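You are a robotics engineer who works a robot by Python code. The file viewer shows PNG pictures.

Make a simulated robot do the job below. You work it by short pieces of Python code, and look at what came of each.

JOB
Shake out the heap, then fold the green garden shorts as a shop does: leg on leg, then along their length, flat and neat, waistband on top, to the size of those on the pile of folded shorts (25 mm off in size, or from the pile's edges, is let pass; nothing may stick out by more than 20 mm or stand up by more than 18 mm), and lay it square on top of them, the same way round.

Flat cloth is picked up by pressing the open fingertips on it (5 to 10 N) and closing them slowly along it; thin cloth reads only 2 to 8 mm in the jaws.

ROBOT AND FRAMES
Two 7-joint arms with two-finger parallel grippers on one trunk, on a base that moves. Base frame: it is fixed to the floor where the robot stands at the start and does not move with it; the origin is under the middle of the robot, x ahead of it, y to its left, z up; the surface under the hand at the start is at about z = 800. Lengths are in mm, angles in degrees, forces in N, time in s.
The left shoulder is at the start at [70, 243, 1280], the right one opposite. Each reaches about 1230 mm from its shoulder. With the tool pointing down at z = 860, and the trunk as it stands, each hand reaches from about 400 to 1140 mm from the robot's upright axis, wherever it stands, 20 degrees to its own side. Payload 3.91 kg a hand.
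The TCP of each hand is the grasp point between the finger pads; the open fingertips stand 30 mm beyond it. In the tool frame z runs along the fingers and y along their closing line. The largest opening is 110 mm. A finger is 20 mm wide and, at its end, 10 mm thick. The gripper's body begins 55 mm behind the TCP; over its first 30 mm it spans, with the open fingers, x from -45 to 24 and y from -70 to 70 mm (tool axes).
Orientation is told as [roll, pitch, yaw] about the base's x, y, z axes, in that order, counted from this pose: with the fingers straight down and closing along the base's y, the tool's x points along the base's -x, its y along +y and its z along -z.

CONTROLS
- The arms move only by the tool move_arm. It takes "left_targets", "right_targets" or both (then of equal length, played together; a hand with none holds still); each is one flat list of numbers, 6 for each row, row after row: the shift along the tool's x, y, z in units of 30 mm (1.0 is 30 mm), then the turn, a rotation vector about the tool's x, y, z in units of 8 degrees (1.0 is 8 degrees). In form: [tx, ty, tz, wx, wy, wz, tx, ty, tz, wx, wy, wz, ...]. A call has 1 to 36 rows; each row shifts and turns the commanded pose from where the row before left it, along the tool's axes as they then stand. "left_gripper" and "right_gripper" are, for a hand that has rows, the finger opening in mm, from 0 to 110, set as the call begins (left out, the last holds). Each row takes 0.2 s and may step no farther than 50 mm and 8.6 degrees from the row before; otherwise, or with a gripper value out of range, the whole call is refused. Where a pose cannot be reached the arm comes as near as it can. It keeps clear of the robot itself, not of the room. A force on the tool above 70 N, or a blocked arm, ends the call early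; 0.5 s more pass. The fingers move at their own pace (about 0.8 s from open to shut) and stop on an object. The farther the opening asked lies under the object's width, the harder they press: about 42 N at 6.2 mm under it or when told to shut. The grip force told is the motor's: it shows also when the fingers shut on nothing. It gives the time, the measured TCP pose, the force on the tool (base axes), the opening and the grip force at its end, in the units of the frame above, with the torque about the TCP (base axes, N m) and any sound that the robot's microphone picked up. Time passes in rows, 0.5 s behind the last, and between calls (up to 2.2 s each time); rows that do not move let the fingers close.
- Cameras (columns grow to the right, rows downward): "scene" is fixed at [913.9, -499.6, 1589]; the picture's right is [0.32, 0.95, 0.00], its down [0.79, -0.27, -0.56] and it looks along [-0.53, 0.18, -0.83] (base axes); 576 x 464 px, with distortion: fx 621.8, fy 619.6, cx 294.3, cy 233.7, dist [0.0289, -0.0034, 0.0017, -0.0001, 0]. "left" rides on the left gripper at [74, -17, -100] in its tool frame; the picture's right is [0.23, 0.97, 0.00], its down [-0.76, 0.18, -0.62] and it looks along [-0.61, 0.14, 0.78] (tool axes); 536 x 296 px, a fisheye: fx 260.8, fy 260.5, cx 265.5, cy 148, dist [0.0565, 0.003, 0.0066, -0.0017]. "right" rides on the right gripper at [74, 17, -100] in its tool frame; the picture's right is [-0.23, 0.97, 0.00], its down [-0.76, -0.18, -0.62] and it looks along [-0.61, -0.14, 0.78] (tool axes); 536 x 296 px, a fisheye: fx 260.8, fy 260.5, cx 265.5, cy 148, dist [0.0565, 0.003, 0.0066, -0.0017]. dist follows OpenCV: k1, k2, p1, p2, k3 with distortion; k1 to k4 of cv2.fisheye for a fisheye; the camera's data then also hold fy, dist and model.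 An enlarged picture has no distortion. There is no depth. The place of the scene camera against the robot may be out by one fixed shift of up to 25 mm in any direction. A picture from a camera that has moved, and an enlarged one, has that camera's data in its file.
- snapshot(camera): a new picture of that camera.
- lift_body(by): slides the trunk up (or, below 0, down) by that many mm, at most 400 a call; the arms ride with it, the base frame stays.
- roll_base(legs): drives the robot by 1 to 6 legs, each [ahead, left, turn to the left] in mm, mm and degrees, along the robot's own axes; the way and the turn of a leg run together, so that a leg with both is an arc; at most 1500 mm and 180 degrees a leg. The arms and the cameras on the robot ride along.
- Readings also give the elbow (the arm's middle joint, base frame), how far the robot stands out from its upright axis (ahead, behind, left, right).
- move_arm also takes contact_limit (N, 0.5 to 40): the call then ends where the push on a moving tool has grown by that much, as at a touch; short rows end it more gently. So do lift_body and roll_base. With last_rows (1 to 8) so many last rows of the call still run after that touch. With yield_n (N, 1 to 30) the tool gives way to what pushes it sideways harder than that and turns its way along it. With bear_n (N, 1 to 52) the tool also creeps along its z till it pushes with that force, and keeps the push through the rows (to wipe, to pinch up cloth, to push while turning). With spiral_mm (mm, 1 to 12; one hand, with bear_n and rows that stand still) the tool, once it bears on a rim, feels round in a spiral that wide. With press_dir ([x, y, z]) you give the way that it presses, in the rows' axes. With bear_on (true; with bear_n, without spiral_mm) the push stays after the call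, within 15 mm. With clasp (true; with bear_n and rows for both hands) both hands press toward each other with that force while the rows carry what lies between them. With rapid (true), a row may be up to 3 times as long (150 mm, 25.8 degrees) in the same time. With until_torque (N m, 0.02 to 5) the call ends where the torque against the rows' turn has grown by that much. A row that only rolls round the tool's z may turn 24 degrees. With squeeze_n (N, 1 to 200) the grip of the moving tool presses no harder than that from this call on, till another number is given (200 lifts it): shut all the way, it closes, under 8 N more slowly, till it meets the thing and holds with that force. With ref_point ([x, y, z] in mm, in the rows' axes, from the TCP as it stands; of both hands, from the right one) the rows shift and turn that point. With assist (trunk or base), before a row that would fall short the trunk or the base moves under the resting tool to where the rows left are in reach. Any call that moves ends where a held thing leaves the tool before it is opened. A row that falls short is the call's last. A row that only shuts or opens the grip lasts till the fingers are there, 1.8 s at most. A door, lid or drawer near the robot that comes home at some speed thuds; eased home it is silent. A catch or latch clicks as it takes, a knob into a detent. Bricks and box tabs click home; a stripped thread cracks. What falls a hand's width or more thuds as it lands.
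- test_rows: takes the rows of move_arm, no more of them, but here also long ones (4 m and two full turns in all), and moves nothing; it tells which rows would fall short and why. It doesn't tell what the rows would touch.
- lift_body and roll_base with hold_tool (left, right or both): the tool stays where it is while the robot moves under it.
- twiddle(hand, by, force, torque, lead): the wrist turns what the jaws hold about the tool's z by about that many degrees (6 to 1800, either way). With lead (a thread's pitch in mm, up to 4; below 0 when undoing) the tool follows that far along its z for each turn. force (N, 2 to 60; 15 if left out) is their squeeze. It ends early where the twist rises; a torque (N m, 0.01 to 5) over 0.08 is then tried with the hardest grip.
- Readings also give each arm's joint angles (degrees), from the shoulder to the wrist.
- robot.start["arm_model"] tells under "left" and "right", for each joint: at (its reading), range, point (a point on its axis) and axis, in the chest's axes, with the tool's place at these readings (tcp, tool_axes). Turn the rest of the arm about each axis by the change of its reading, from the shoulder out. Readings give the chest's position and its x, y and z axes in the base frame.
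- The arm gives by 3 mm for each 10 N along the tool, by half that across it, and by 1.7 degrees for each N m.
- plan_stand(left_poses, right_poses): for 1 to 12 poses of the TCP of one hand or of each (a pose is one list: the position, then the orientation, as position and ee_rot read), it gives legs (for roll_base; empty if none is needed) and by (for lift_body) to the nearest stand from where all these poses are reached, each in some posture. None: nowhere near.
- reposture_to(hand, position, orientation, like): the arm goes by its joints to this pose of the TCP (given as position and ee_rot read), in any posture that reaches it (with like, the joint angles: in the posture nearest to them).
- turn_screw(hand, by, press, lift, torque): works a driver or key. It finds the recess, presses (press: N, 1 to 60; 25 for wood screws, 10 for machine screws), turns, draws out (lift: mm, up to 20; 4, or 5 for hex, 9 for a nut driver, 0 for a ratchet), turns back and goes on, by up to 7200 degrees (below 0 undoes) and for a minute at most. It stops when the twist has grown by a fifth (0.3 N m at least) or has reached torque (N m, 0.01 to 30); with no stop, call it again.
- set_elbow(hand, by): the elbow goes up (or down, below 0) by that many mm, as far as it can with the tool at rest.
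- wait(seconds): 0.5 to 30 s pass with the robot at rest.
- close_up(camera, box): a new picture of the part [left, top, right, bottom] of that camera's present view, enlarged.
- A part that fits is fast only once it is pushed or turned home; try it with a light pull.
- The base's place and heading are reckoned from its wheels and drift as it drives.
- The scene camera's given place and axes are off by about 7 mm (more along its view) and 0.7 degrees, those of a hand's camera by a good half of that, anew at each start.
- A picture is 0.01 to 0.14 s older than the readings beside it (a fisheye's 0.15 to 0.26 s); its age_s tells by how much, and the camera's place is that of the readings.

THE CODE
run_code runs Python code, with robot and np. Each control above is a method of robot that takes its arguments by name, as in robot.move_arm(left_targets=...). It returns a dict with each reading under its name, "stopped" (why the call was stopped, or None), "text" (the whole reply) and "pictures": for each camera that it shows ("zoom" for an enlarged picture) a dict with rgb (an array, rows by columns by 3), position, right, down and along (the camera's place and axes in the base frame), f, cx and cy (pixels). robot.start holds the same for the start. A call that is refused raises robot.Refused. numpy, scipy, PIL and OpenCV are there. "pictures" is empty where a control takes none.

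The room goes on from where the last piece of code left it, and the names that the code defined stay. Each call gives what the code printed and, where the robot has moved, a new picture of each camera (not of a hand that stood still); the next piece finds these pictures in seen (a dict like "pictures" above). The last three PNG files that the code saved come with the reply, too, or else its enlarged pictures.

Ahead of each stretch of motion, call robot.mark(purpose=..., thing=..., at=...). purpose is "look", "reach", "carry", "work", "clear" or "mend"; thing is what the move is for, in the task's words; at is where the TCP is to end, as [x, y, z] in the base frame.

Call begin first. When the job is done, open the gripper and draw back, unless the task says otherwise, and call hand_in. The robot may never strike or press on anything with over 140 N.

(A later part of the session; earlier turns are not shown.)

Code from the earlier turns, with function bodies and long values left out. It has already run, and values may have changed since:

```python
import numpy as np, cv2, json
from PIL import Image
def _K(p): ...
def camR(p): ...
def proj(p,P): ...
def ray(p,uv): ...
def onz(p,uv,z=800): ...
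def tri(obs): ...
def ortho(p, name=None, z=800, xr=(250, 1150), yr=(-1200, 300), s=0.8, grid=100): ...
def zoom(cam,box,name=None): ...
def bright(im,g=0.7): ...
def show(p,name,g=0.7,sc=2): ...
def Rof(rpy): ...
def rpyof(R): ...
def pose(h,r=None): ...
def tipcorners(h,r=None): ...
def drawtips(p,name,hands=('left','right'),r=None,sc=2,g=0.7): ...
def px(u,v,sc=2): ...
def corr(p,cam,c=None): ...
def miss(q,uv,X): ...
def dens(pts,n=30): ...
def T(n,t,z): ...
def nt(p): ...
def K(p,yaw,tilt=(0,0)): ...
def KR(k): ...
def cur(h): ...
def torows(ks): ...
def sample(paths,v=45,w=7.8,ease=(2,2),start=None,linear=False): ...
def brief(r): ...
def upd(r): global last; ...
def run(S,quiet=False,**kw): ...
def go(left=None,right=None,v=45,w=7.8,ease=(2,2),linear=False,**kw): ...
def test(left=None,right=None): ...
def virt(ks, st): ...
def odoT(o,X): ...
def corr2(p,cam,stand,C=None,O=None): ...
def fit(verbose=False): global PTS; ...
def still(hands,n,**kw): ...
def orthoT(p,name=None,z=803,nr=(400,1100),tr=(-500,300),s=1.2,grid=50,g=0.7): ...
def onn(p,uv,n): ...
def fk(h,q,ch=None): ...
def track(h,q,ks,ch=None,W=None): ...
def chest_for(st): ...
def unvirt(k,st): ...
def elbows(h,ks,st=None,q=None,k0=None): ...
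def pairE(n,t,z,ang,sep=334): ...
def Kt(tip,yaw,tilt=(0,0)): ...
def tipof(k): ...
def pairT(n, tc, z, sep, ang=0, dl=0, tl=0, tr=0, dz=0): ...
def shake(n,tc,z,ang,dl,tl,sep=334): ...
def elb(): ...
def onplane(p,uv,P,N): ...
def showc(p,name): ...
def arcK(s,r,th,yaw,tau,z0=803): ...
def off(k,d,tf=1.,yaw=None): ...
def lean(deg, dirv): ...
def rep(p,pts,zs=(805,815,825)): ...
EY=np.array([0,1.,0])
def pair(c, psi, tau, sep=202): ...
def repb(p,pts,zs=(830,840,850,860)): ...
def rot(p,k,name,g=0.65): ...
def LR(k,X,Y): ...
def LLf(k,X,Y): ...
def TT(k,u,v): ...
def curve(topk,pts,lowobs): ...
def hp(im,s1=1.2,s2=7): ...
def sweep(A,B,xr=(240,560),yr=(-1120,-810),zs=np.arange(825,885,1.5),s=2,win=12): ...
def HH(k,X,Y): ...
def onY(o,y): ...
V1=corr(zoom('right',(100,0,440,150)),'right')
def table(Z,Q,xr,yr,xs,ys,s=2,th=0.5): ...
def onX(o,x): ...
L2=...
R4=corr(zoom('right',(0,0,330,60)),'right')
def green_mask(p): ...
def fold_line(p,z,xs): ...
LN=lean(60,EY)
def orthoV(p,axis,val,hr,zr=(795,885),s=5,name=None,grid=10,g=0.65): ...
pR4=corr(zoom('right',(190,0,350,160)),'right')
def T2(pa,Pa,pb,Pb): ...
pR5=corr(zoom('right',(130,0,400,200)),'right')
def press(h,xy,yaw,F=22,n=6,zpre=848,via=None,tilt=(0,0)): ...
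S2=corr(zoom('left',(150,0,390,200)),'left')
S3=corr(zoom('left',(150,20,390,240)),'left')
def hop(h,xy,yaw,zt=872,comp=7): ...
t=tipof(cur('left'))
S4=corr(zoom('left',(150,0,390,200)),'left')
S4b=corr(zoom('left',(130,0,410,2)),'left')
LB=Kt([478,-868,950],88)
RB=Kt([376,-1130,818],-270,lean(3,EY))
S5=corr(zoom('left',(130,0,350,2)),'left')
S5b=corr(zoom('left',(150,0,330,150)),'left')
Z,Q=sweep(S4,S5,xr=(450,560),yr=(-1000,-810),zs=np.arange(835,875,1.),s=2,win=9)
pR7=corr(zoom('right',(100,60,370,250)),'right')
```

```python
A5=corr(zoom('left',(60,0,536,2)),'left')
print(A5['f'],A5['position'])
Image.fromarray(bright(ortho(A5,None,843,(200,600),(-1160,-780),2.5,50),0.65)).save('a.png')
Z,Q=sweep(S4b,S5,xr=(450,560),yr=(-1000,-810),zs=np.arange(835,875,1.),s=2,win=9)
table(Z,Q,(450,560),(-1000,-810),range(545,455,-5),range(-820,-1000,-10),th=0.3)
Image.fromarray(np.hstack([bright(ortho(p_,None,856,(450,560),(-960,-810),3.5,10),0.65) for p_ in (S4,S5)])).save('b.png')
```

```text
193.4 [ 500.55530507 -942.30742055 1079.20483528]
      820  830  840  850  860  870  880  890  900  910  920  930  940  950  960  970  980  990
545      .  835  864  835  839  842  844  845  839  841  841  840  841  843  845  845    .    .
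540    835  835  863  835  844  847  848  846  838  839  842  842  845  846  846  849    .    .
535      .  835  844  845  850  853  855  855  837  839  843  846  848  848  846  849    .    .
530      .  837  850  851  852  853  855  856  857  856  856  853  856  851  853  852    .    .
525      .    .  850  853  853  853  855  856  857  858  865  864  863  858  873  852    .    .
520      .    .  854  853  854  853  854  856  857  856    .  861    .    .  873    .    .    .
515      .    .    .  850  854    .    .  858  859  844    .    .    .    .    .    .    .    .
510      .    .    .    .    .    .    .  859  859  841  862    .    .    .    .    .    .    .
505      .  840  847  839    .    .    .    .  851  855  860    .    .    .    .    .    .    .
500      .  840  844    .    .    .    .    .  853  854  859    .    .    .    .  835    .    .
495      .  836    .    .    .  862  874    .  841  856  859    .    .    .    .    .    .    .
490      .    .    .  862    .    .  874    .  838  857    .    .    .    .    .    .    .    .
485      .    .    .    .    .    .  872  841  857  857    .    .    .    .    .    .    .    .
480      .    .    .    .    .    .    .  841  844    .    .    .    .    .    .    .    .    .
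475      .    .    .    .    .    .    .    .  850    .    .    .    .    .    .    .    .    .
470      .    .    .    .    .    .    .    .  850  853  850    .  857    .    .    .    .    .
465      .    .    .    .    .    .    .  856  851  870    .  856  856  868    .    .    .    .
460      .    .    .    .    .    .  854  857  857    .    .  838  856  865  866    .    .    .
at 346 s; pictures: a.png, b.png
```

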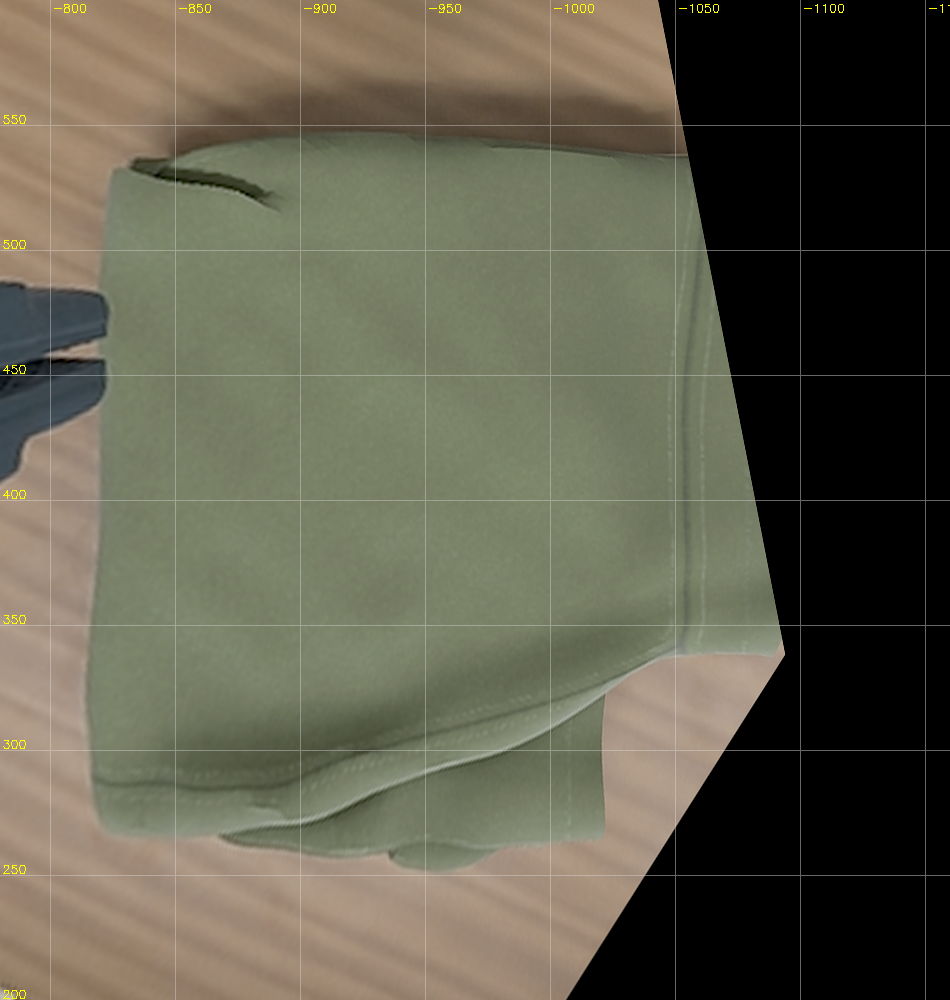

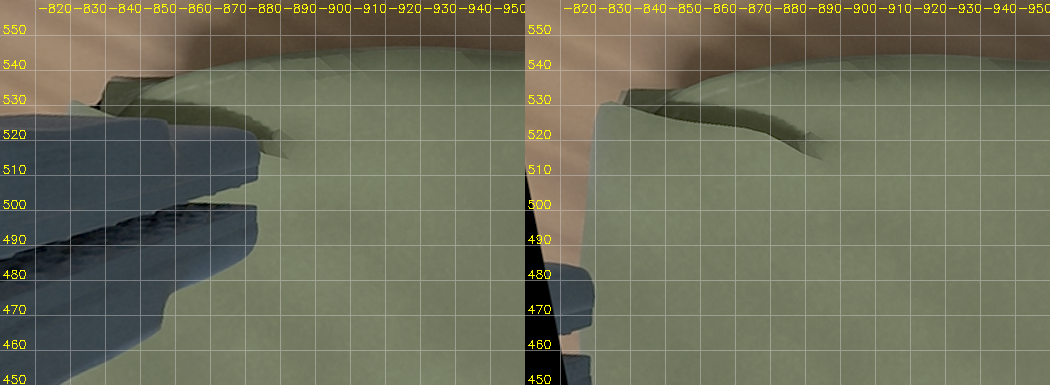

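```python
LC=Kt([482,-930,1045],80)
RC0=Kt([385,-1143,850],-255,lean(12,EY)); RC=Kt([440,-1165,868],-180,LN)
robot.mark(purpose='clear',thing='green garden shorts',at=RC[:3].round().tolist())
c0=cur('left')
r=go(left=[c0+(LC-c0)*0.3,LC],right=[RC0,RC],v=25,left_gripper=84,right_gripper=60)
A6=corr(zoom('left',(130,0,500,2)),'left')
Image.fromarray(bright(ortho(A6,None,838,(200,600),(-1160,-780),2.5,50),0.65)).save('a.png')
Q1=corr(zoom('right',(150,0,350,2)),'right');Q2=corr(zoom('right',(120,0,380,200)),'right')
Q3=corr(zoom('right',(110,0,250,60)),'right');Q4=corr(zoom('right',(150,60,280,190)),'right')
print(Q1['position'])
Image.fromarray(np.vstack([orthoV(Q1,'y',-1098,(360,560)),orthoV(Q3,'y',-850,(360,560))])).save('b.png')
Image.fromarray(np.vstack([orthoV(Q2,'y',-1098,(320,520)),orthoV(Q4,'y',-835,(220,420))])).save('c.png')
```

```text
rows 16
t 350.1 stopped: None
  left [481.0, -930.2, 1074.9] [0.0, -0.1, 80.0] F [0.2, -0.3, -0.1] w 84.5 grip 0.0 q [97.7, 18.3, -100.2, 96.3, -84.1, 81.3, -11.3] elb [420.0, -430.0, 1343.0]
  right [439.0, -1191.1, 883.3] [-60.1, -0.2, 179.9] F [-0.5, -0.2, -0.4] w 59.9 grip 0.1 q [69.7, 59.8, -92.5, 83.9, -33.7, 67.6, -12.4] elb [-29.0, -1428.0, 1172.0]
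   ["left joints allow a turn about the tool's z of: [160.0, -210.0]", "right joints allow a turn about the tool's z of: [210.0, -170.0]", 'stops so far: 1']
[  512.51396844 -1278.03172354   916.50229601]
at 350 s; pictures: scene, right, left, a.png, b.png, c.png
```

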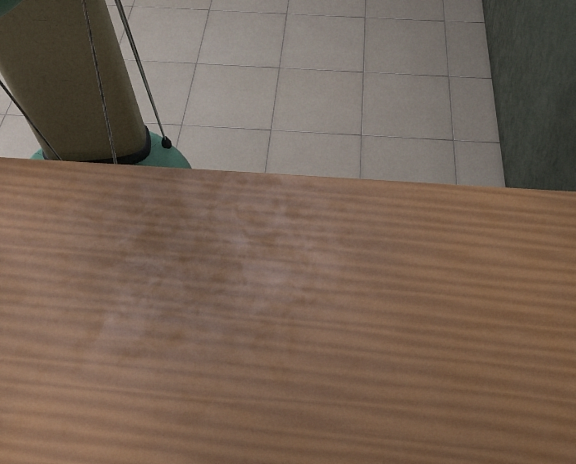

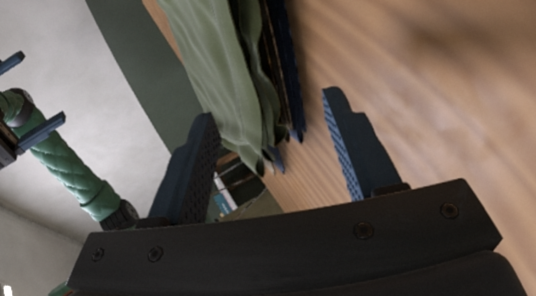

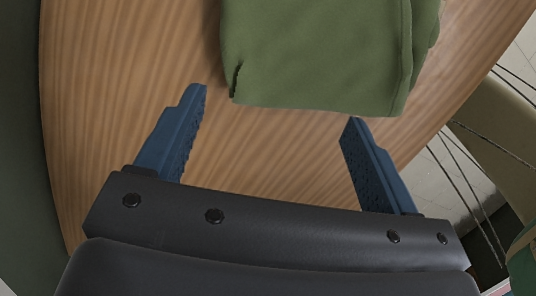

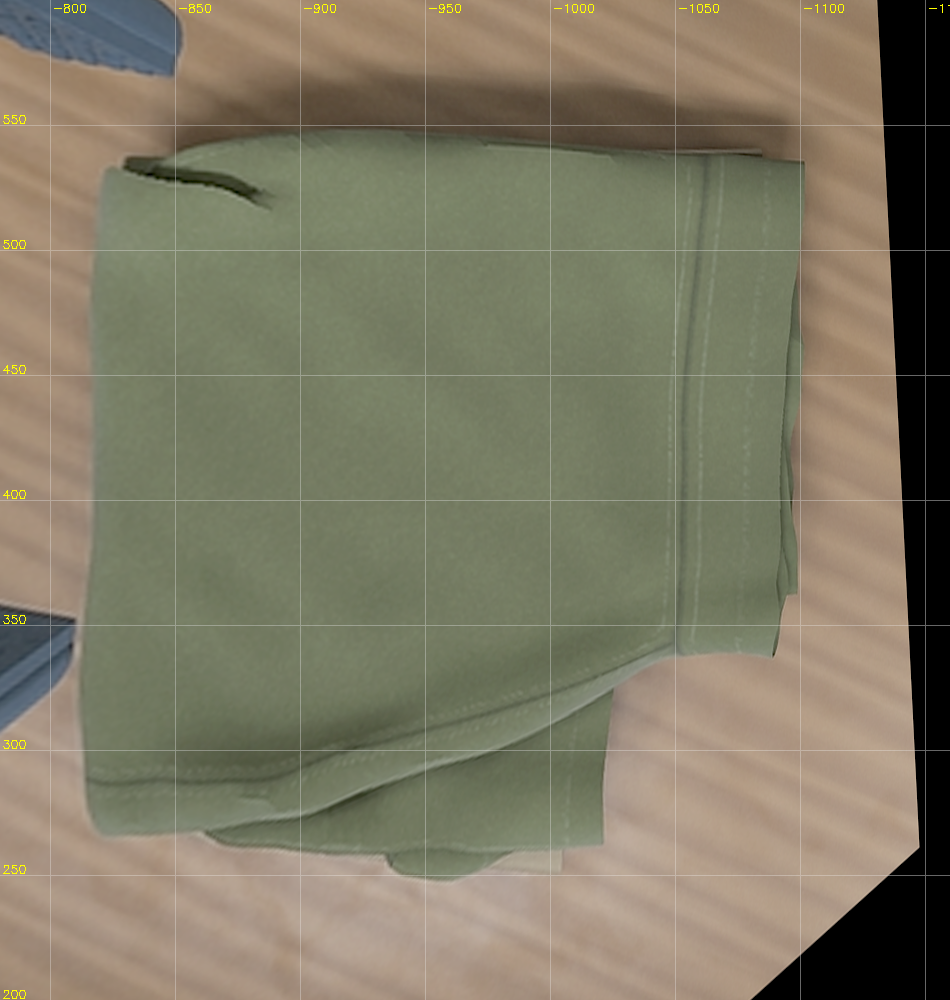

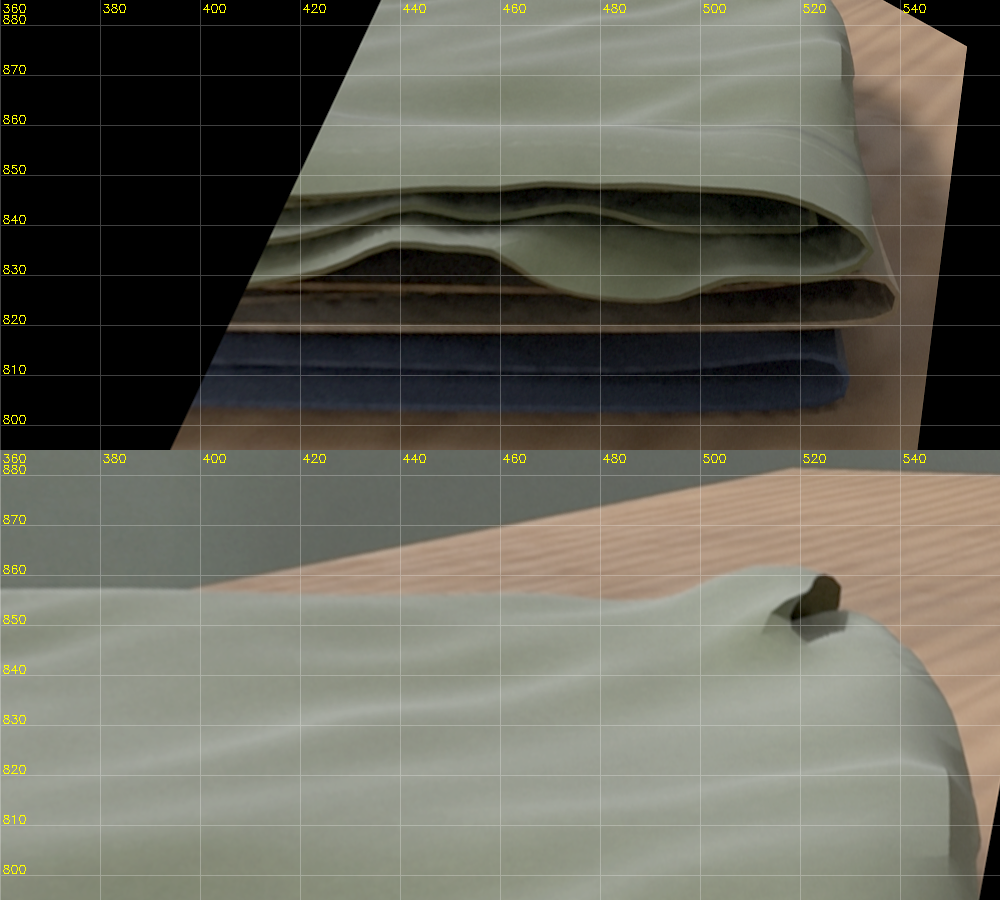

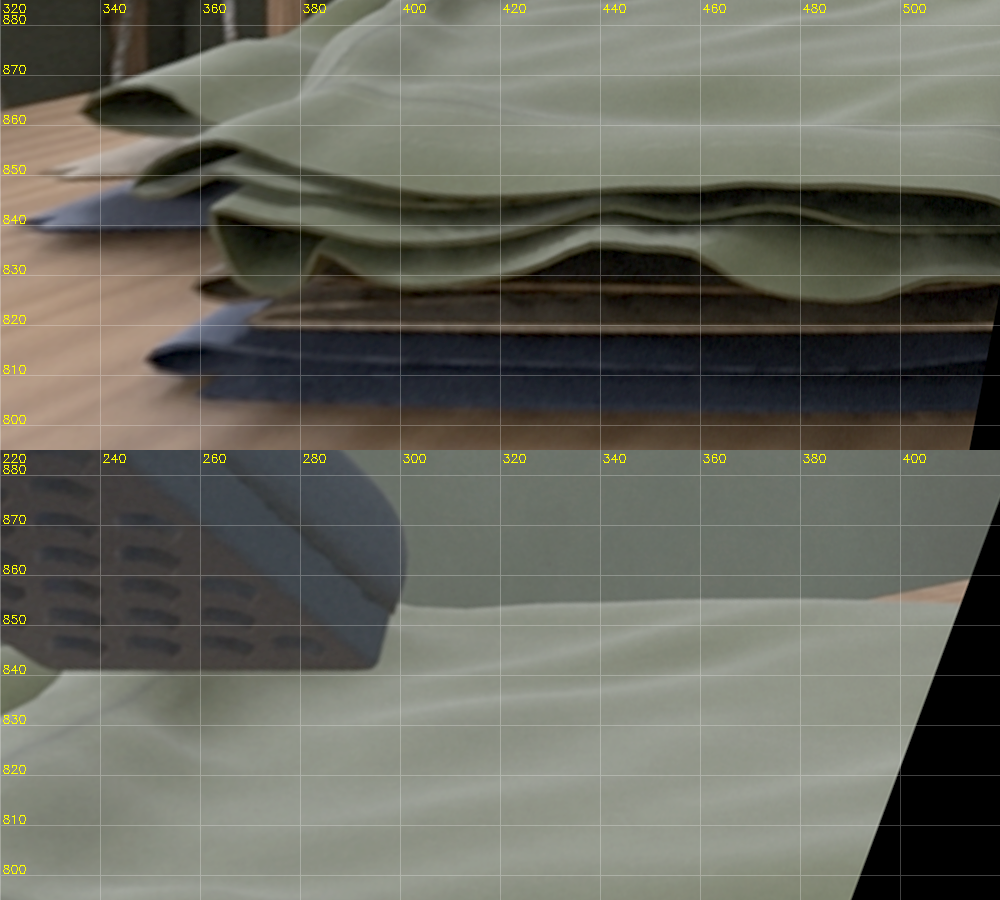

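```python
S6=corr(zoom('left',(205,20,305,120)),'left')
S5c=S5b
Z,Q=sweep(S5,S6,xr=(450,560),yr=(-1000,-810),zs=np.arange(835,875,1.),s=2,win=9)
table(Z,Q,(450,560),(-1000,-810),range(545,455,-5),range(-820,-1000,-10),th=0.3)
Q5=corr(zoom('right',(190,130,270,200)),'right')
rot(Q5,3,'a.png')
Image.fromarray(np.vstack([orthoV(pR4,'x',265,(-1080,-800),s=4),orthoV(pR4,'x',290,(-1080,-800),s=4)])).save('b.png')
Image.fromarray(orthoV(Q3,'y',-838,(470,560),zr=(830,875),s=11,grid=5)).save('c.png')
```

```text
820  830  840  850  860  870  880  890  900  910  920  930  940  950  960  970  980  990
545    835  835  835  835  835  838  844  843  849  851  849  841  857    .    .    .    .    .
540    835  839  842  835  842  846  850  852  852  852  851  847  855    .    .    .    .    .
535    842  845  847  838  846  852  854  854  852  852  852  851  854    .    .    .    .    .
530    846  848  851  852  851  855  855  855  855  854  852  853  867    .    .    .    .    .
525    847  851  853  858  856  857  858  855  854  854  851  853  874    .    .    .    .    .
520    847  852  855  860  861  860  859  857  854  851  850  851  851    .    .    .    .    .
515    849  853  856  860  861  860  860  858  854  850  850  850  852    .    .    .    .    .
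510    853  855  859  862  859  858  859  858  854  850  849  850  853    .    .    .    .    .
505    850  856  859  862  858  858  857  855  852  850  848  848  853    .    .    .    .    .
500    850  852  859  860  858  858  853  852  852  850  848  848  846    .    .    .    .    .
495    838  849  854  857  856  855  852  850  850  850  849  847  847    .    .    .    .    .
490    835  841  850  855  856  855  852  850  850  850  849  847  847    .    .    .    .    .
485      .    .  846  852  856  853  850  849  850  850  849  847  846    .    .    .    .    .
480      .    .  845  852  854  850  849  849  849  848  849  847  844    .    .    .    .    .
475      .    .  843  853  854  850  850  849  848  848  849  847  847    .    .    .    .    .
470      .    .  842  853  854  850  850  848  846  848  849  848  850    .    .    .    .    .
465      .    .  844  852  855  850  850  848  847  847  849  848  851    .    .    .    .    .
460      .    .  844  852  852  851  850  848  847  846  848  848  851    .    .    .    .    .
at 350 s; pictures: a.png, b.png, c.png
```

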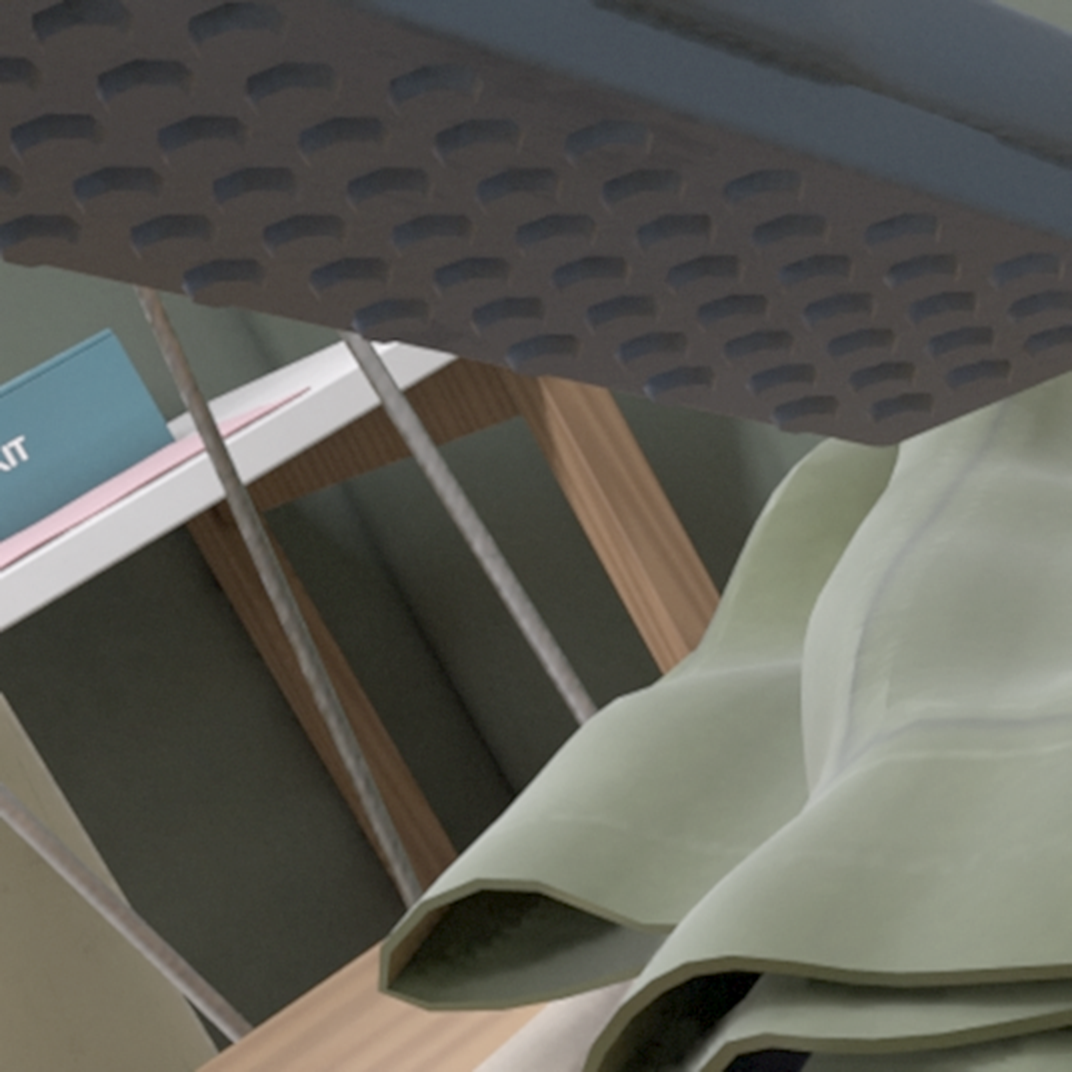

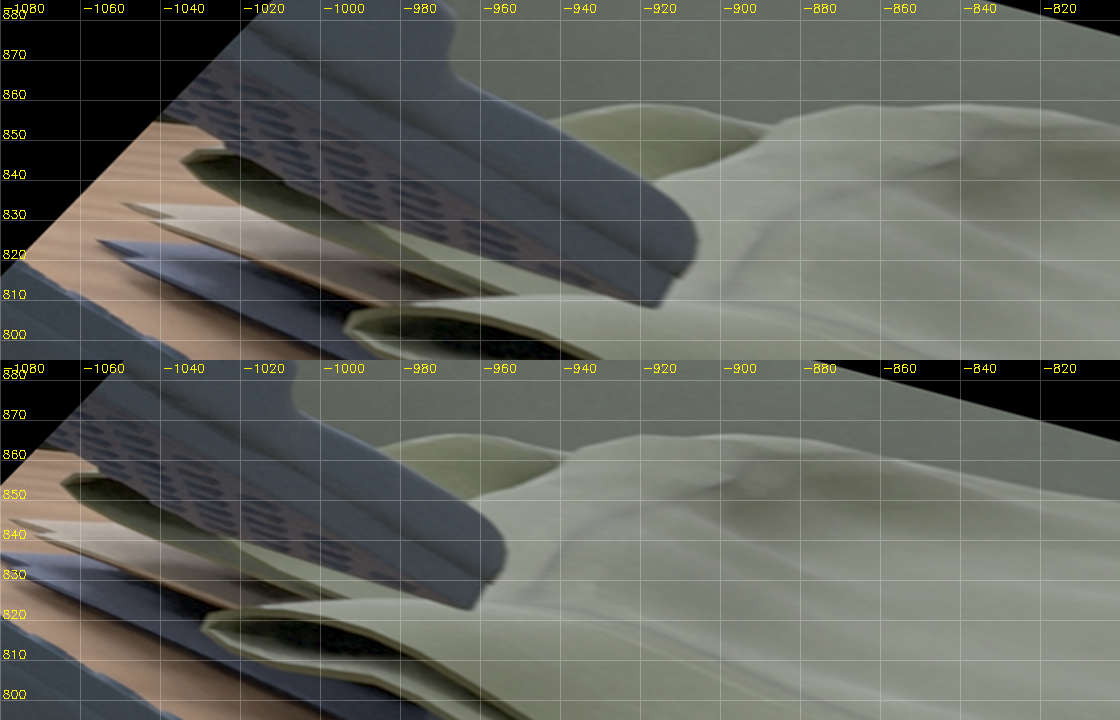

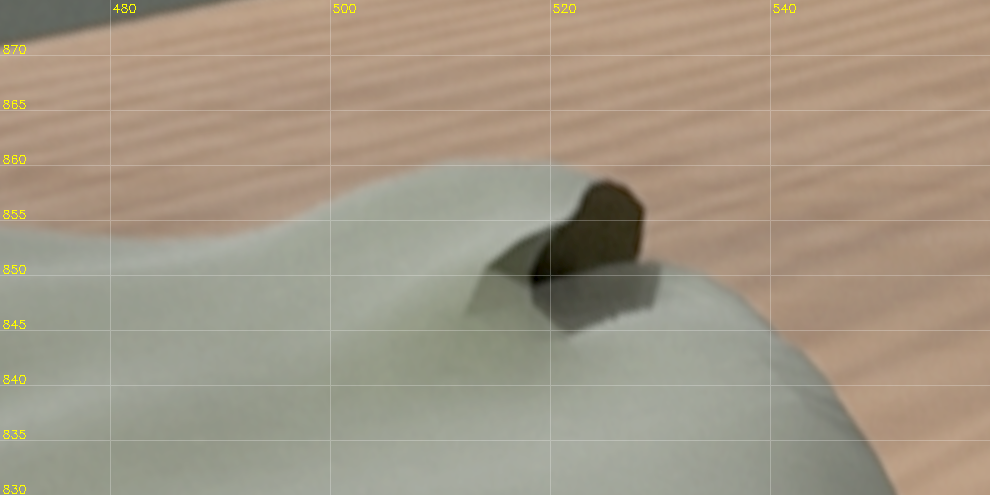

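```python
rows=[]
for xv in (255,265,275):
    rows.append(np.hstack([orthoV(p_,'x',xv,(-1040,-860),zr=(820,875),s=3) for p_ in (pR4,Q5)]))
Image.fromarray(np.vstack(rows)).save('a.png')
N6=corr(zoom('left',(340,0,470,100)),'left')
Image.fromarray(bright(ortho(N6,None,850,(230,370),(-1050,-800),4,10),0.65)).save('b.png')
for nm,pp in (('A5',A5),('L2',L2),('V1',V1),('R4',R4)):
    Z,Q=sweep(pp,N6,xr=(230,370),yr=(-1050,-800),zs=np.arange(825,875,1.),s=2,win=9)
    print(nm);table(Z,Q,(230,370),(-1050,-800),range(330,245,-7),range(-830,-1040,-12),th=0.45)
```

```text
A5
      830  842  854  866  878  890  902  914  926  938  950  962  974  986  998 1010 1022 1034
330    853  874  848  847  848  846  846  848  847  845  856  857  857  858  857  852  851    .
323    853  874  848  849  847  846  846  847  846  855  856  857  857  856  854  851  849    .
316    854  849  849  852  860  862  857  857  858  856  856  856  855  854  853  851    .    .
309    853  854  857  859  860  860  859  858  858  856  855  855  855  854  854    .  838    .
302    853  854  857  860  861  861  860  859  857  855  855  855  854  854  853  845  838    .
295    853  854  858  860  860  861  860  858  857  855  855  854  854  852  848  842  841    .
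288    853  854  856  831  858  859  860  859  857  855  854  853  850  849  846  844  844    .
281    851  874  827  874  857  858  859  858  856  852    .  850  850  848  848  846  846    .
274    849  871  872  872  854  855  856  857  854  849  846  849  849    .  845  844  845    .
267      .  866  869  870  852  853  855  856  846  848  846  847    .  841  842  839    .    .
260    861    .  866  867  865  851  852  870  849  846  844  843  871  840  841  837    .    .
253    857  860  863  864  863  866    .  845  846  845  843  840  841  870  840    .    .    .
246    854  857  859  861  862  864  862  863    .  843  843  839    .  863  864    .    .    .
L2
      830  842  854  866  878  890  902  914  926  938  950  962  974  986  998 1010 1022 1034
330      .    .    .    .    .    .    .    .    .    .    .    .    .  860  860  862  861    .
323      .    .    .    .    .    .    .    .    .    .    .    .    .  857  858  860    .    .
316      .    .    .    .    .    .    .    .    .    .    .    .  853  854  857  857    .    .
309      .    .    .    .    .    .    .    .    .    .    .  851  852  853  856    .    .    .
302      .    .    .    .    .    .    .    .    .    .  850  851  851  853  855  855  841    .
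295      .    .    .    .    .    .    .    .    .    .    .  851  851  851  868  852  842    .
288      .    .    .    .    .    .    .    .    .    .    .  849  847    .    .    .    .    .
281      .    .    .  825    .    .    .    .    .    .    .    .    .    .    .    .    .    .
274      .    .    .    .    .    .    .    .    .    .    .    .    .    .    .    .    .    .
267      .    .    .    .    .    .    .    .    .    .    .  863    .    .    .    .    .    .
260      .    .    .    .    .    .    .    .  832    .    .    .    .    .    .    .    .    .
253      .    .    .    .    .    .    .    .  831    .  849    .    .    .    .    .    .    .
246      .    .    .    .    .    .    .    .  831    .  849    .    .    .    .    .    .    .
V1
      830  842  854  866  878  890  902  914  926  938  950  962  974  986  998 1010 1022 1034
330      .    .    .    .  844    .  869  865  858    .  837    .  839  828  825    .    .    .
323      .    .    .    .  830    .  866  860  845  835    .  828  825    .    .    .    .    .
316      .    .    .  860  860    .  857  854  840  826    .    .    .    .    .  869  867    .
309      .    .    .  848  851    .    .  837  828  825    .    .    .    .    .  872  874    .
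302    839  840  845  842  843  838  830    .  825    .    .    .    .    .    .    .    .    .
295    834  836  844  842  840  828    .    .    .    .    .    .    .    .    .    .    .    .
288    831  835  843  840  839  850    .    .    .    .    .    .    .    .    .    .    .    .
281    829  834  840  836  838  842    .    .    .    .    .    .    .    .    .    .    .    .
274    826  832  862  829  831  835    .    .    .    .    .    .    .    .    .    .    .    .
267    825  827  855  856  825  827    .    .    .    .    .  843    .    .    .    .    .    .
260    825  843  845    .  825  825    .  873    .    .    .  833    .    .    .    .    .    .
253    828  835  837    .    .    .    .  867  872  874    .    .    .    .    .    .  866    .
246    825  828  829    .    .    .    .  860  865  869  874    .    .    .    .    .    .    .
R4
      830  842  854  866  878  890  902  914  926  938  950  962  974  986  998 1010 1022 1034
330      .    .    .    .  839  861  861    .  851  846  841  843  845  845  846  845    .    .
323    844    .    .    .  838  853  859  846  846  843  845  846  846  845  845    .  831    .
316    844    .  849  852  840  855  842  842  849  846  846  846  846  844  838  835  832    .
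309    843    .  849  852  853  852  838  849  849  847  846  845  844  841  838  836  832    .
302    846  848  852  855  855  853  851  850  849  846  845  844  843  842  839  874  874    .
295    847  849  852  855  855  855  852  849  845  844  844  844  844  842  839  874  874    .
288    847  849  852  853    .  851  852  848  845  844  844  844  843  841    .  869  871    .
281    846  849  852  847  848  850  852  849  846  844  843    .    .    .    .    .  863    .
274    846  849  852  846  848  849  851  850  845  842    .    .    .    .    .    .    .    .
267    846  874    .  845  846  847  849  851  847  874  837  839  839    .    .    .    .    .
260    871  874  874  874  844  847  849  850  845    .  836  838  838    .    .    .  850    .
253    863  869  873  874  874  844  844    .    .    .  832  834  833  829    .    .  858    .
246    861  863  866  873  874    .    .    .    .    .  829    .  828    .    .    .  859    .
at 350 s; pictures: a.png, b.png
```

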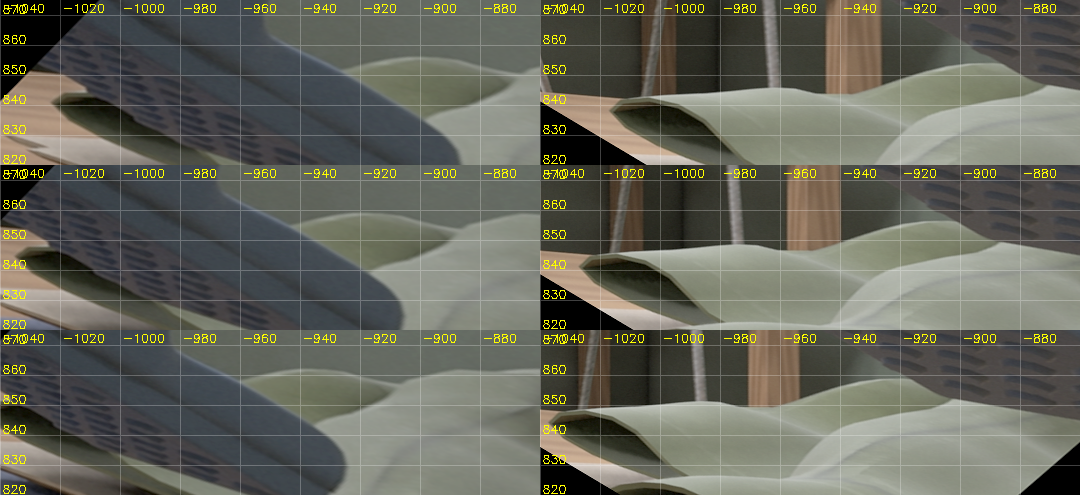

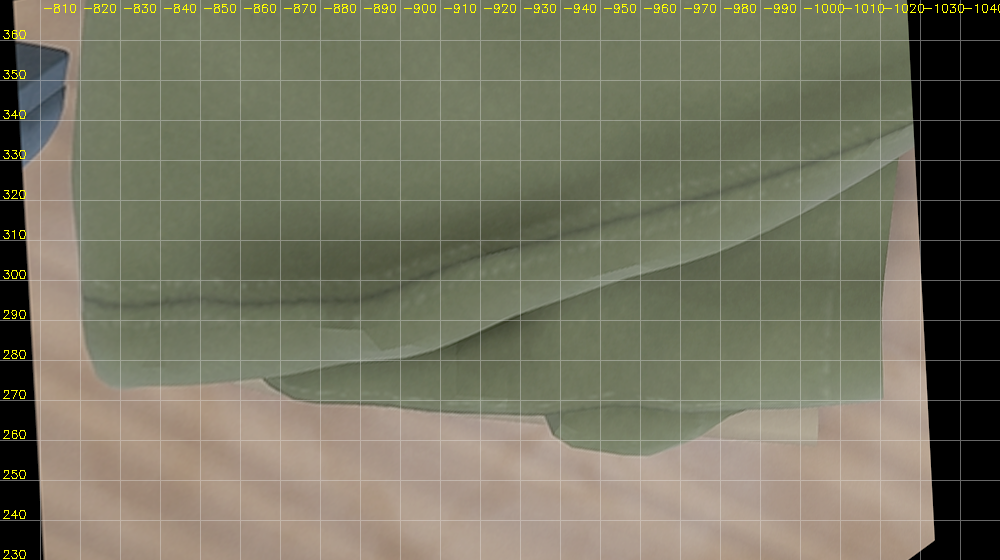

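```python
robot.mark(purpose='work',thing='press the far fold corner of the green garden shorts flat',at=[511,-841,868])
go(left=[Kt([505,-858,930],85),Kt([511,-841,880],88)],v=35,left_gripper=7)
r=press('left',(511,-841),88,F=28,n=8)
r=press('left',(514,-868),88,F=28,n=8,via=hop('left',(514,-868),88,comp=10),zpre=857)
t=tipof(cur('left'))
r=go(left=[Kt([t[0],t[1],885],88),Kt([470,-872,915],88)],v=22)
S7=corr(zoom('left',(130,0,330,160)),'left')
Q3b=corr(zoom('right',(110,0,250,60)),'right')
Image.fromarray(np.vstack([orthoV(p_,'y',-850,(400,560),zr=(830,875),s=6,grid=5) for p_ in (Q3,Q3b)])).save('a.png')
rot(S7,0,'b.png')
```

```text
rows 8
t 352.0 stopped: None
  left [511.6, -841.3, 909.6] [-0.2, 0.2, 87.9] F [0.4, 0.1, 0.2] w 6.8 grip 0.0 q [89.2, 25.1, -107.6, 97.1, -93.7, 71.8, -7.6] elb [417.0, -366.0, 1261.0]
  right [439.2, -1191.5, 882.6] [-60.0, 0.2, 179.9] F [0.0, -0.3, -0.1] w 59.9 grip 0.1 q [69.6, 59.9, -92.4, 83.9, -33.7, 67.4, -12.8] elb [-30.0, -1428.0, 1172.0]
   ["left joints allow a turn about the tool's z of: [160.0, -180.0]", 'stops so far: 1']
rows 5
t 353.4 stopped: None
  left [511.5, -841.8, 878.8] [0.4, -0.1, 87.9] F [1.0, 0.5, 1.7] w 7.0 grip 0.7 q [87.2, 24.4, -108.3, 95.5, -94.7, 70.7, -8.0] elb [417.0, -372.0, 1243.0]
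  right [439.2, -1191.5, 882.7] [-60.0, 0.2, 179.9] F [-0.3, -0.5, 0.0] w 59.9 grip 0.0 q [69.6, 59.8, -92.4, 83.9, -33.7, 67.4, -12.8] elb [-30.0, -1428.0, 1172.0]
   ["left joints allow a turn about the tool's z of: [160.0, -180.0]", 'stops so far: 1']
t 355.2 stopped: None
  left [511.4, -843.2, 870.8] [0.1, 0.2, 87.8] F [-1.9, -2.0, 27.1] w 6.8 grip 0.1 q [86.4, 24.1, -108.3, 94.7, -95.4, 70.1, -8.3] elb [417.0, -375.0, 1236.0]
  right [438.7, -1191.6, 882.6] [-60.0, 0.3, 179.9] F [-0.1, -0.7, -0.2] w 59.9 grip 0.1 q [69.5, 59.5, -92.4, 83.4, -33.7, 67.6, -12.8] elb [-28.0, -1427.0, 1171.0]
   ["left joints allow a turn about the tool's z of: [160.0, -180.0]", 'stops so far: 1']
tip [ 511.3 -843.3  840.8]
rows 8
t 357.2 stopped: None
  left [513.5, -865.7, 875.7] [-0.1, -0.3, 88.2] F [0.2, -0.1, 1.4] w 6.8 grip 0.1 q [86.4, 22.0, -107.5, 93.3, -95.3, 71.4, -7.2] elb [420.0, -395.0, 1236.0]
  right [439.0, -1191.5, 883.0] [-60.0, 0.2, 179.9] F [-0.2, -0.3, -0.3] w 59.9 grip 0.0 q [69.6, 59.9, -92.4, 84.0, -33.7, 67.4, -12.7] elb [-30.0, -1428.0, 1172.0]
   ["left joints allow a turn about the tool's z of: [160.0, -180.0]", 'stops so far: 1']
t 358.9 stopped: None
  left [514.1, -866.2, 869.8] [-0.1, -0.3, 88.3] F [-3.3, 3.9, 29.6] w 7.0 grip 0.7 q [85.8, 21.6, -107.6, 92.3, -95.4, 71.2, -7.7] elb [420.0, -398.0, 1231.0]
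  right [439.0, -1191.6, 882.4] [-60.0, 0.2, 179.9] F [-0.2, -0.3, -0.1] w 59.9 grip 0.1 q [69.4, 59.5, -92.4, 83.3, -33.6, 67.6, -12.9] elb [-27.0, -1427.0, 1170.0]
   ["left joints allow a turn about the tool's z of: [160.0, -180.0]", 'stops so far: 1']
tip [ 514.2 -866.   839.8]
rows 7
t 360.7 stopped: None
  left [469.7, -872.2, 934.2] [0.2, 0.0, 87.7] F [0.3, -0.3, -0.1] w 6.8 grip 0.1 q [89.4, 23.1, -105.2, 100.4, -93.8, 74.6, -2.5] elb [420.0, -385.0, 1264.0]
  right [439.2, -1191.5, 882.9] [-60.0, 0.2, 179.9] F [-0.5, -0.2, -0.2] w 59.9 grip 0.0 q [69.6, 59.8, -92.4, 83.9, -33.7, 67.4, -12.7] elb [-30.0, -1428.0, 1172.0]
   ["left joints allow a turn about the tool's z of: [160.0, -170.0]", 'stops so far: 1']
at 361 s; pictures: scene, left, a.png, b.png
```

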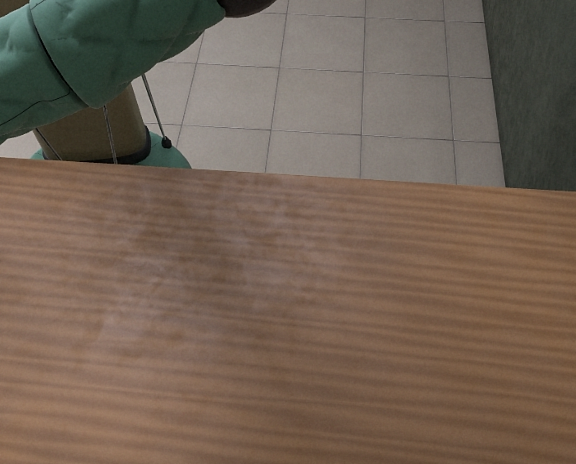

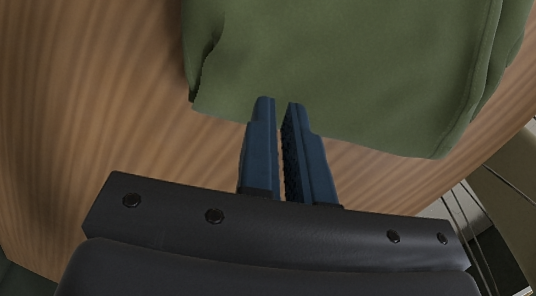

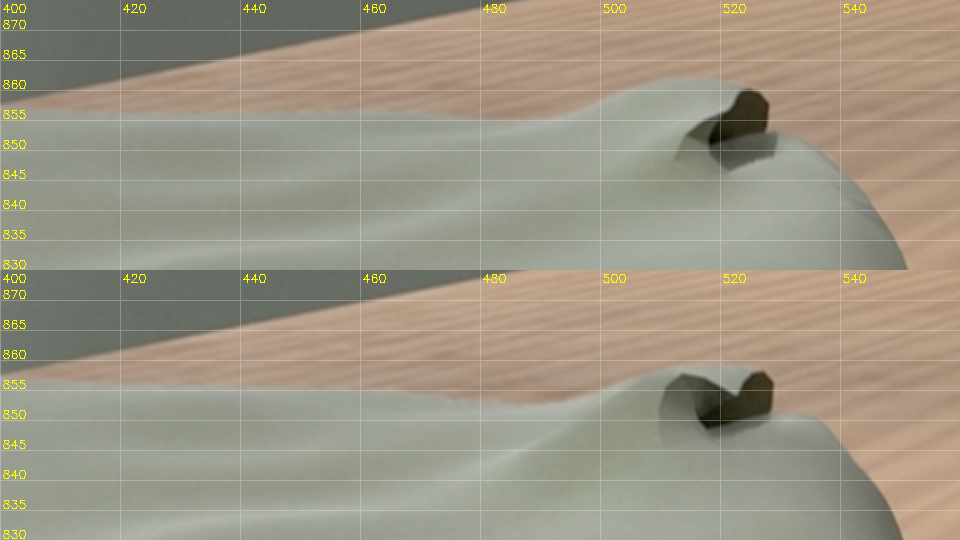

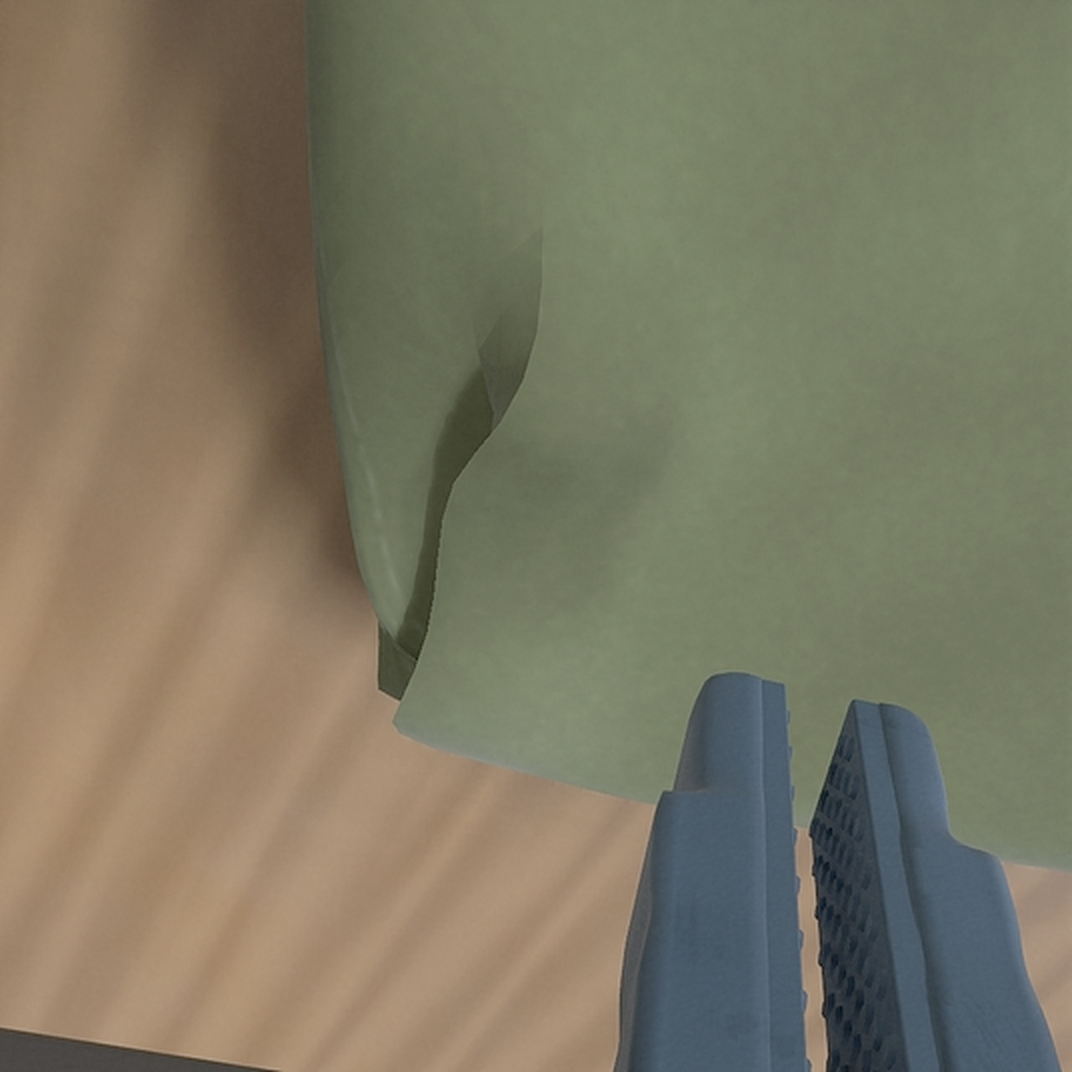

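```python
repb(S7,{str(i):uv for i,uv in enumerate([(541,232),(539,325),(523,380),(492,428),(455,483),(441,520),(433,610),(415,665),(395,725)])},zs=(850,855,860,865))
Image.fromarray(np.vstack([orthoV(Q3b,'y',yy,(470,560),zr=(840,870),s=11,grid=5) for yy in (-885,-840)])).save('a.png')
Image.fromarray(bright(ortho(S7,None,857,(460,560),(-930,-810),8,10),0.65)).save('b.png')
```

```text
0 [(513, -914), (512, -915), (512, -916), (511, -916)]
1 [(512, -902), (512, -903), (511, -905), (511, -906)]
2 [(514, -894), (513, -896), (513, -897), (512, -899)]
3 [(518, -887), (517, -888), (517, -890), (516, -892)]
4 [(523, -877), (522, -879), (521, -881), (521, -883)]
5 [(525, -871), (524, -873), (523, -875), (522, -877)]
6 [(526, -856), (525, -858), (524, -861), (523, -863)]
7 [(529, -845), (528, -848), (527, -851), (526, -854)]
8 [(532, -833), (531, -836), (530, -839), (529, -842)]
at 361 s; pictures: a.png, b.png
```

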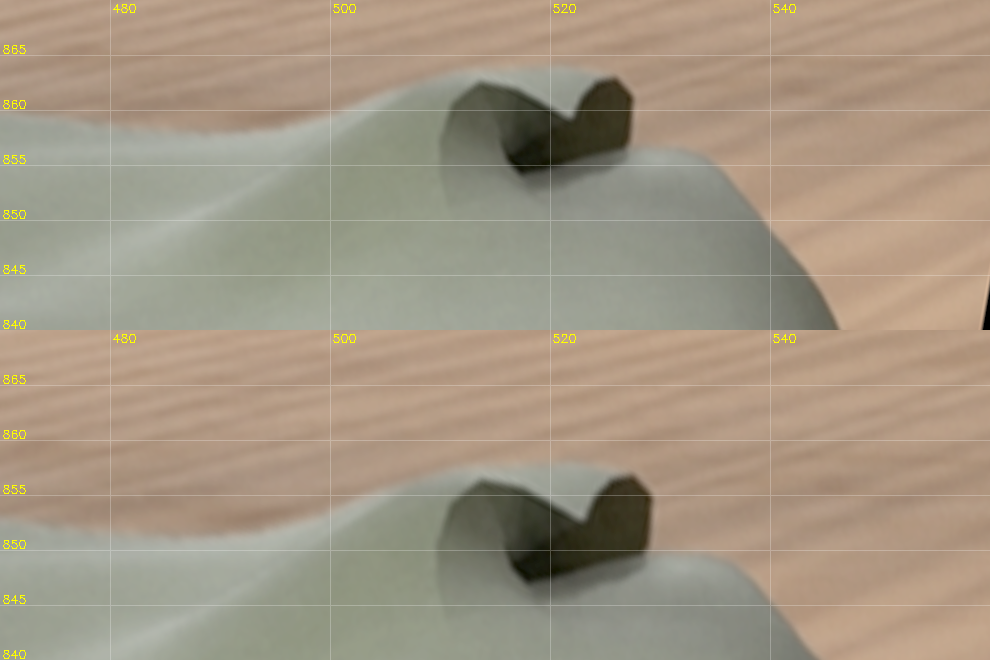

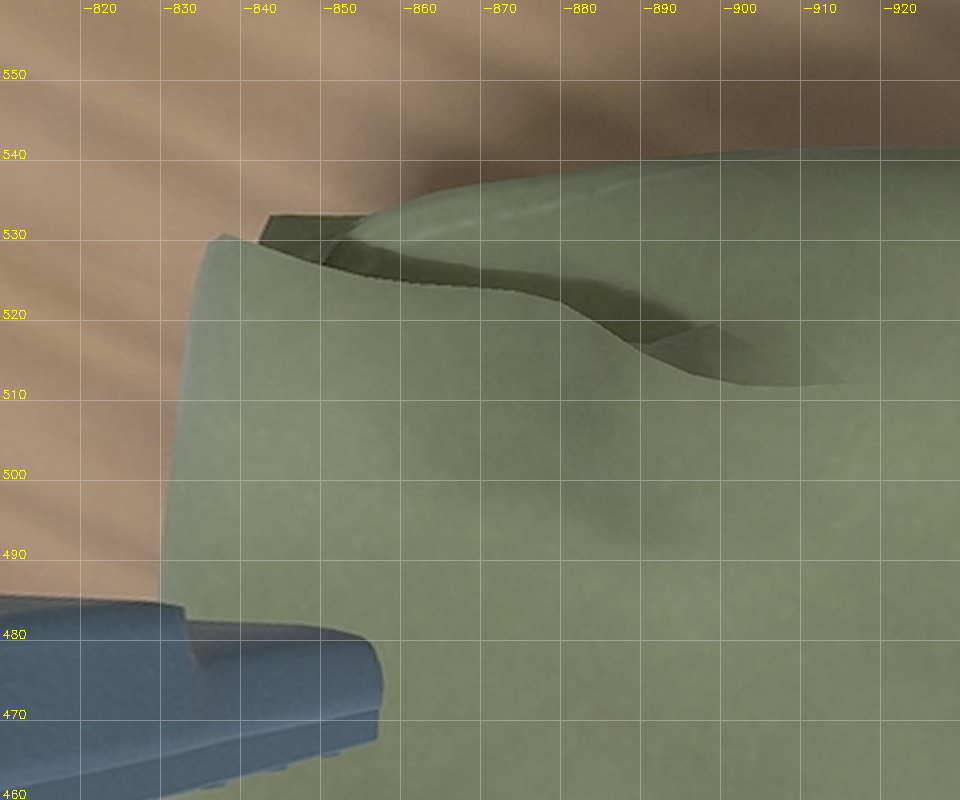

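```python
robot.mark(purpose='work',thing='press the pleat at the far corner of the green garden shorts flat',at=[514,-894,868])
r=press('left',(514,-894),88,F=28,n=8,via=[Kt([505,-890,888],88),Kt([514,-894,872],88)])
t=tipof(cur('left'))
r=go(left=[Kt([t[0],t[1],885],88),Kt([470,-882,912],88)],v=22)
S8=corr(zoom('left',(130,0,330,160)),'left')
Q3c=corr(zoom('right',(110,0,250,60)),'right')
Image.fromarray(np.vstack([orthoV(Q3c,'y',yy,(470,560),zr=(840,870),s=11,grid=5) for yy in (-885,-840)])).save('a.png')
Image.fromarray(bright(ortho(S8,None,857,(460,560),(-930,-810),8,10),0.65)).save('b.png')
```

```text
rows 9
t 363.0 stopped: None
  left [514.3, -893.8, 877.3] [-0.1, 0.1, 88.2] F [0.1, -0.4, 0.7] w 7.0 grip 0.4 q [85.9, 19.4, -106.6, 90.9, -95.0, 71.7, -7.1] elb [422.0, -419.0, 1232.0]
  right [439.1, -1191.7, 882.7] [-60.0, 0.2, 179.9] F [-0.3, -0.1, -0.3] w 59.9 grip 0.1 q [69.6, 59.9, -92.4, 84.0, -33.7, 67.4, -12.7] elb [-30.0, -1428.0, 1172.0]
   ["left joints allow a turn about the tool's z of: [160.0, -180.0]", 'stops so far: 1']
t 364.8 stopped: None
  left [514.4, -894.3, 869.3] [0.0, -0.1, 88.2] F [-1.5, 3.7, 26.1] w 7.0 grip 0.4 q [85.2, 18.9, -106.7, 89.8, -95.1, 71.6, -7.7] elb [421.0, -423.0, 1225.0]
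  right [438.9, -1191.4, 882.5] [-60.0, 0.2, 179.9] F [-0.4, -0.2, -0.3] w 59.9 grip 0.1 q [69.5, 59.5, -92.4, 83.4, -33.6, 67.6, -12.9] elb [-28.0, -1427.0, 1170.0]
   ["left joints allow a turn about the tool's z of: [160.0, -180.0]", 'stops so far: 1']
tip [ 514.4 -894.2  839.3]
rows 7
t 366.6 stopped: None
  left [469.3, -881.8, 930.3] [-0.2, 0.1, 88.3] F [0.6, 0.1, -0.2] w 6.8 grip 0.0 q [88.9, 22.2, -104.9, 99.7, -94.5, 74.7, -1.6] elb [421.0, -394.0, 1260.0]
  right [439.2, -1191.7, 882.8] [-60.0, 0.2, 179.9] F [-0.1, -0.4, -0.2] w 59.9 grip 0.1 q [69.6, 59.8, -92.4, 83.9, -33.7, 67.4, -12.7] elb [-30.0, -1428.0, 1172.0]
   ["left joints allow a turn about the tool's z of: [160.0, -170.0]", 'stops so far: 1']
at 367 s; pictures: scene, left, a.png, b.png
```

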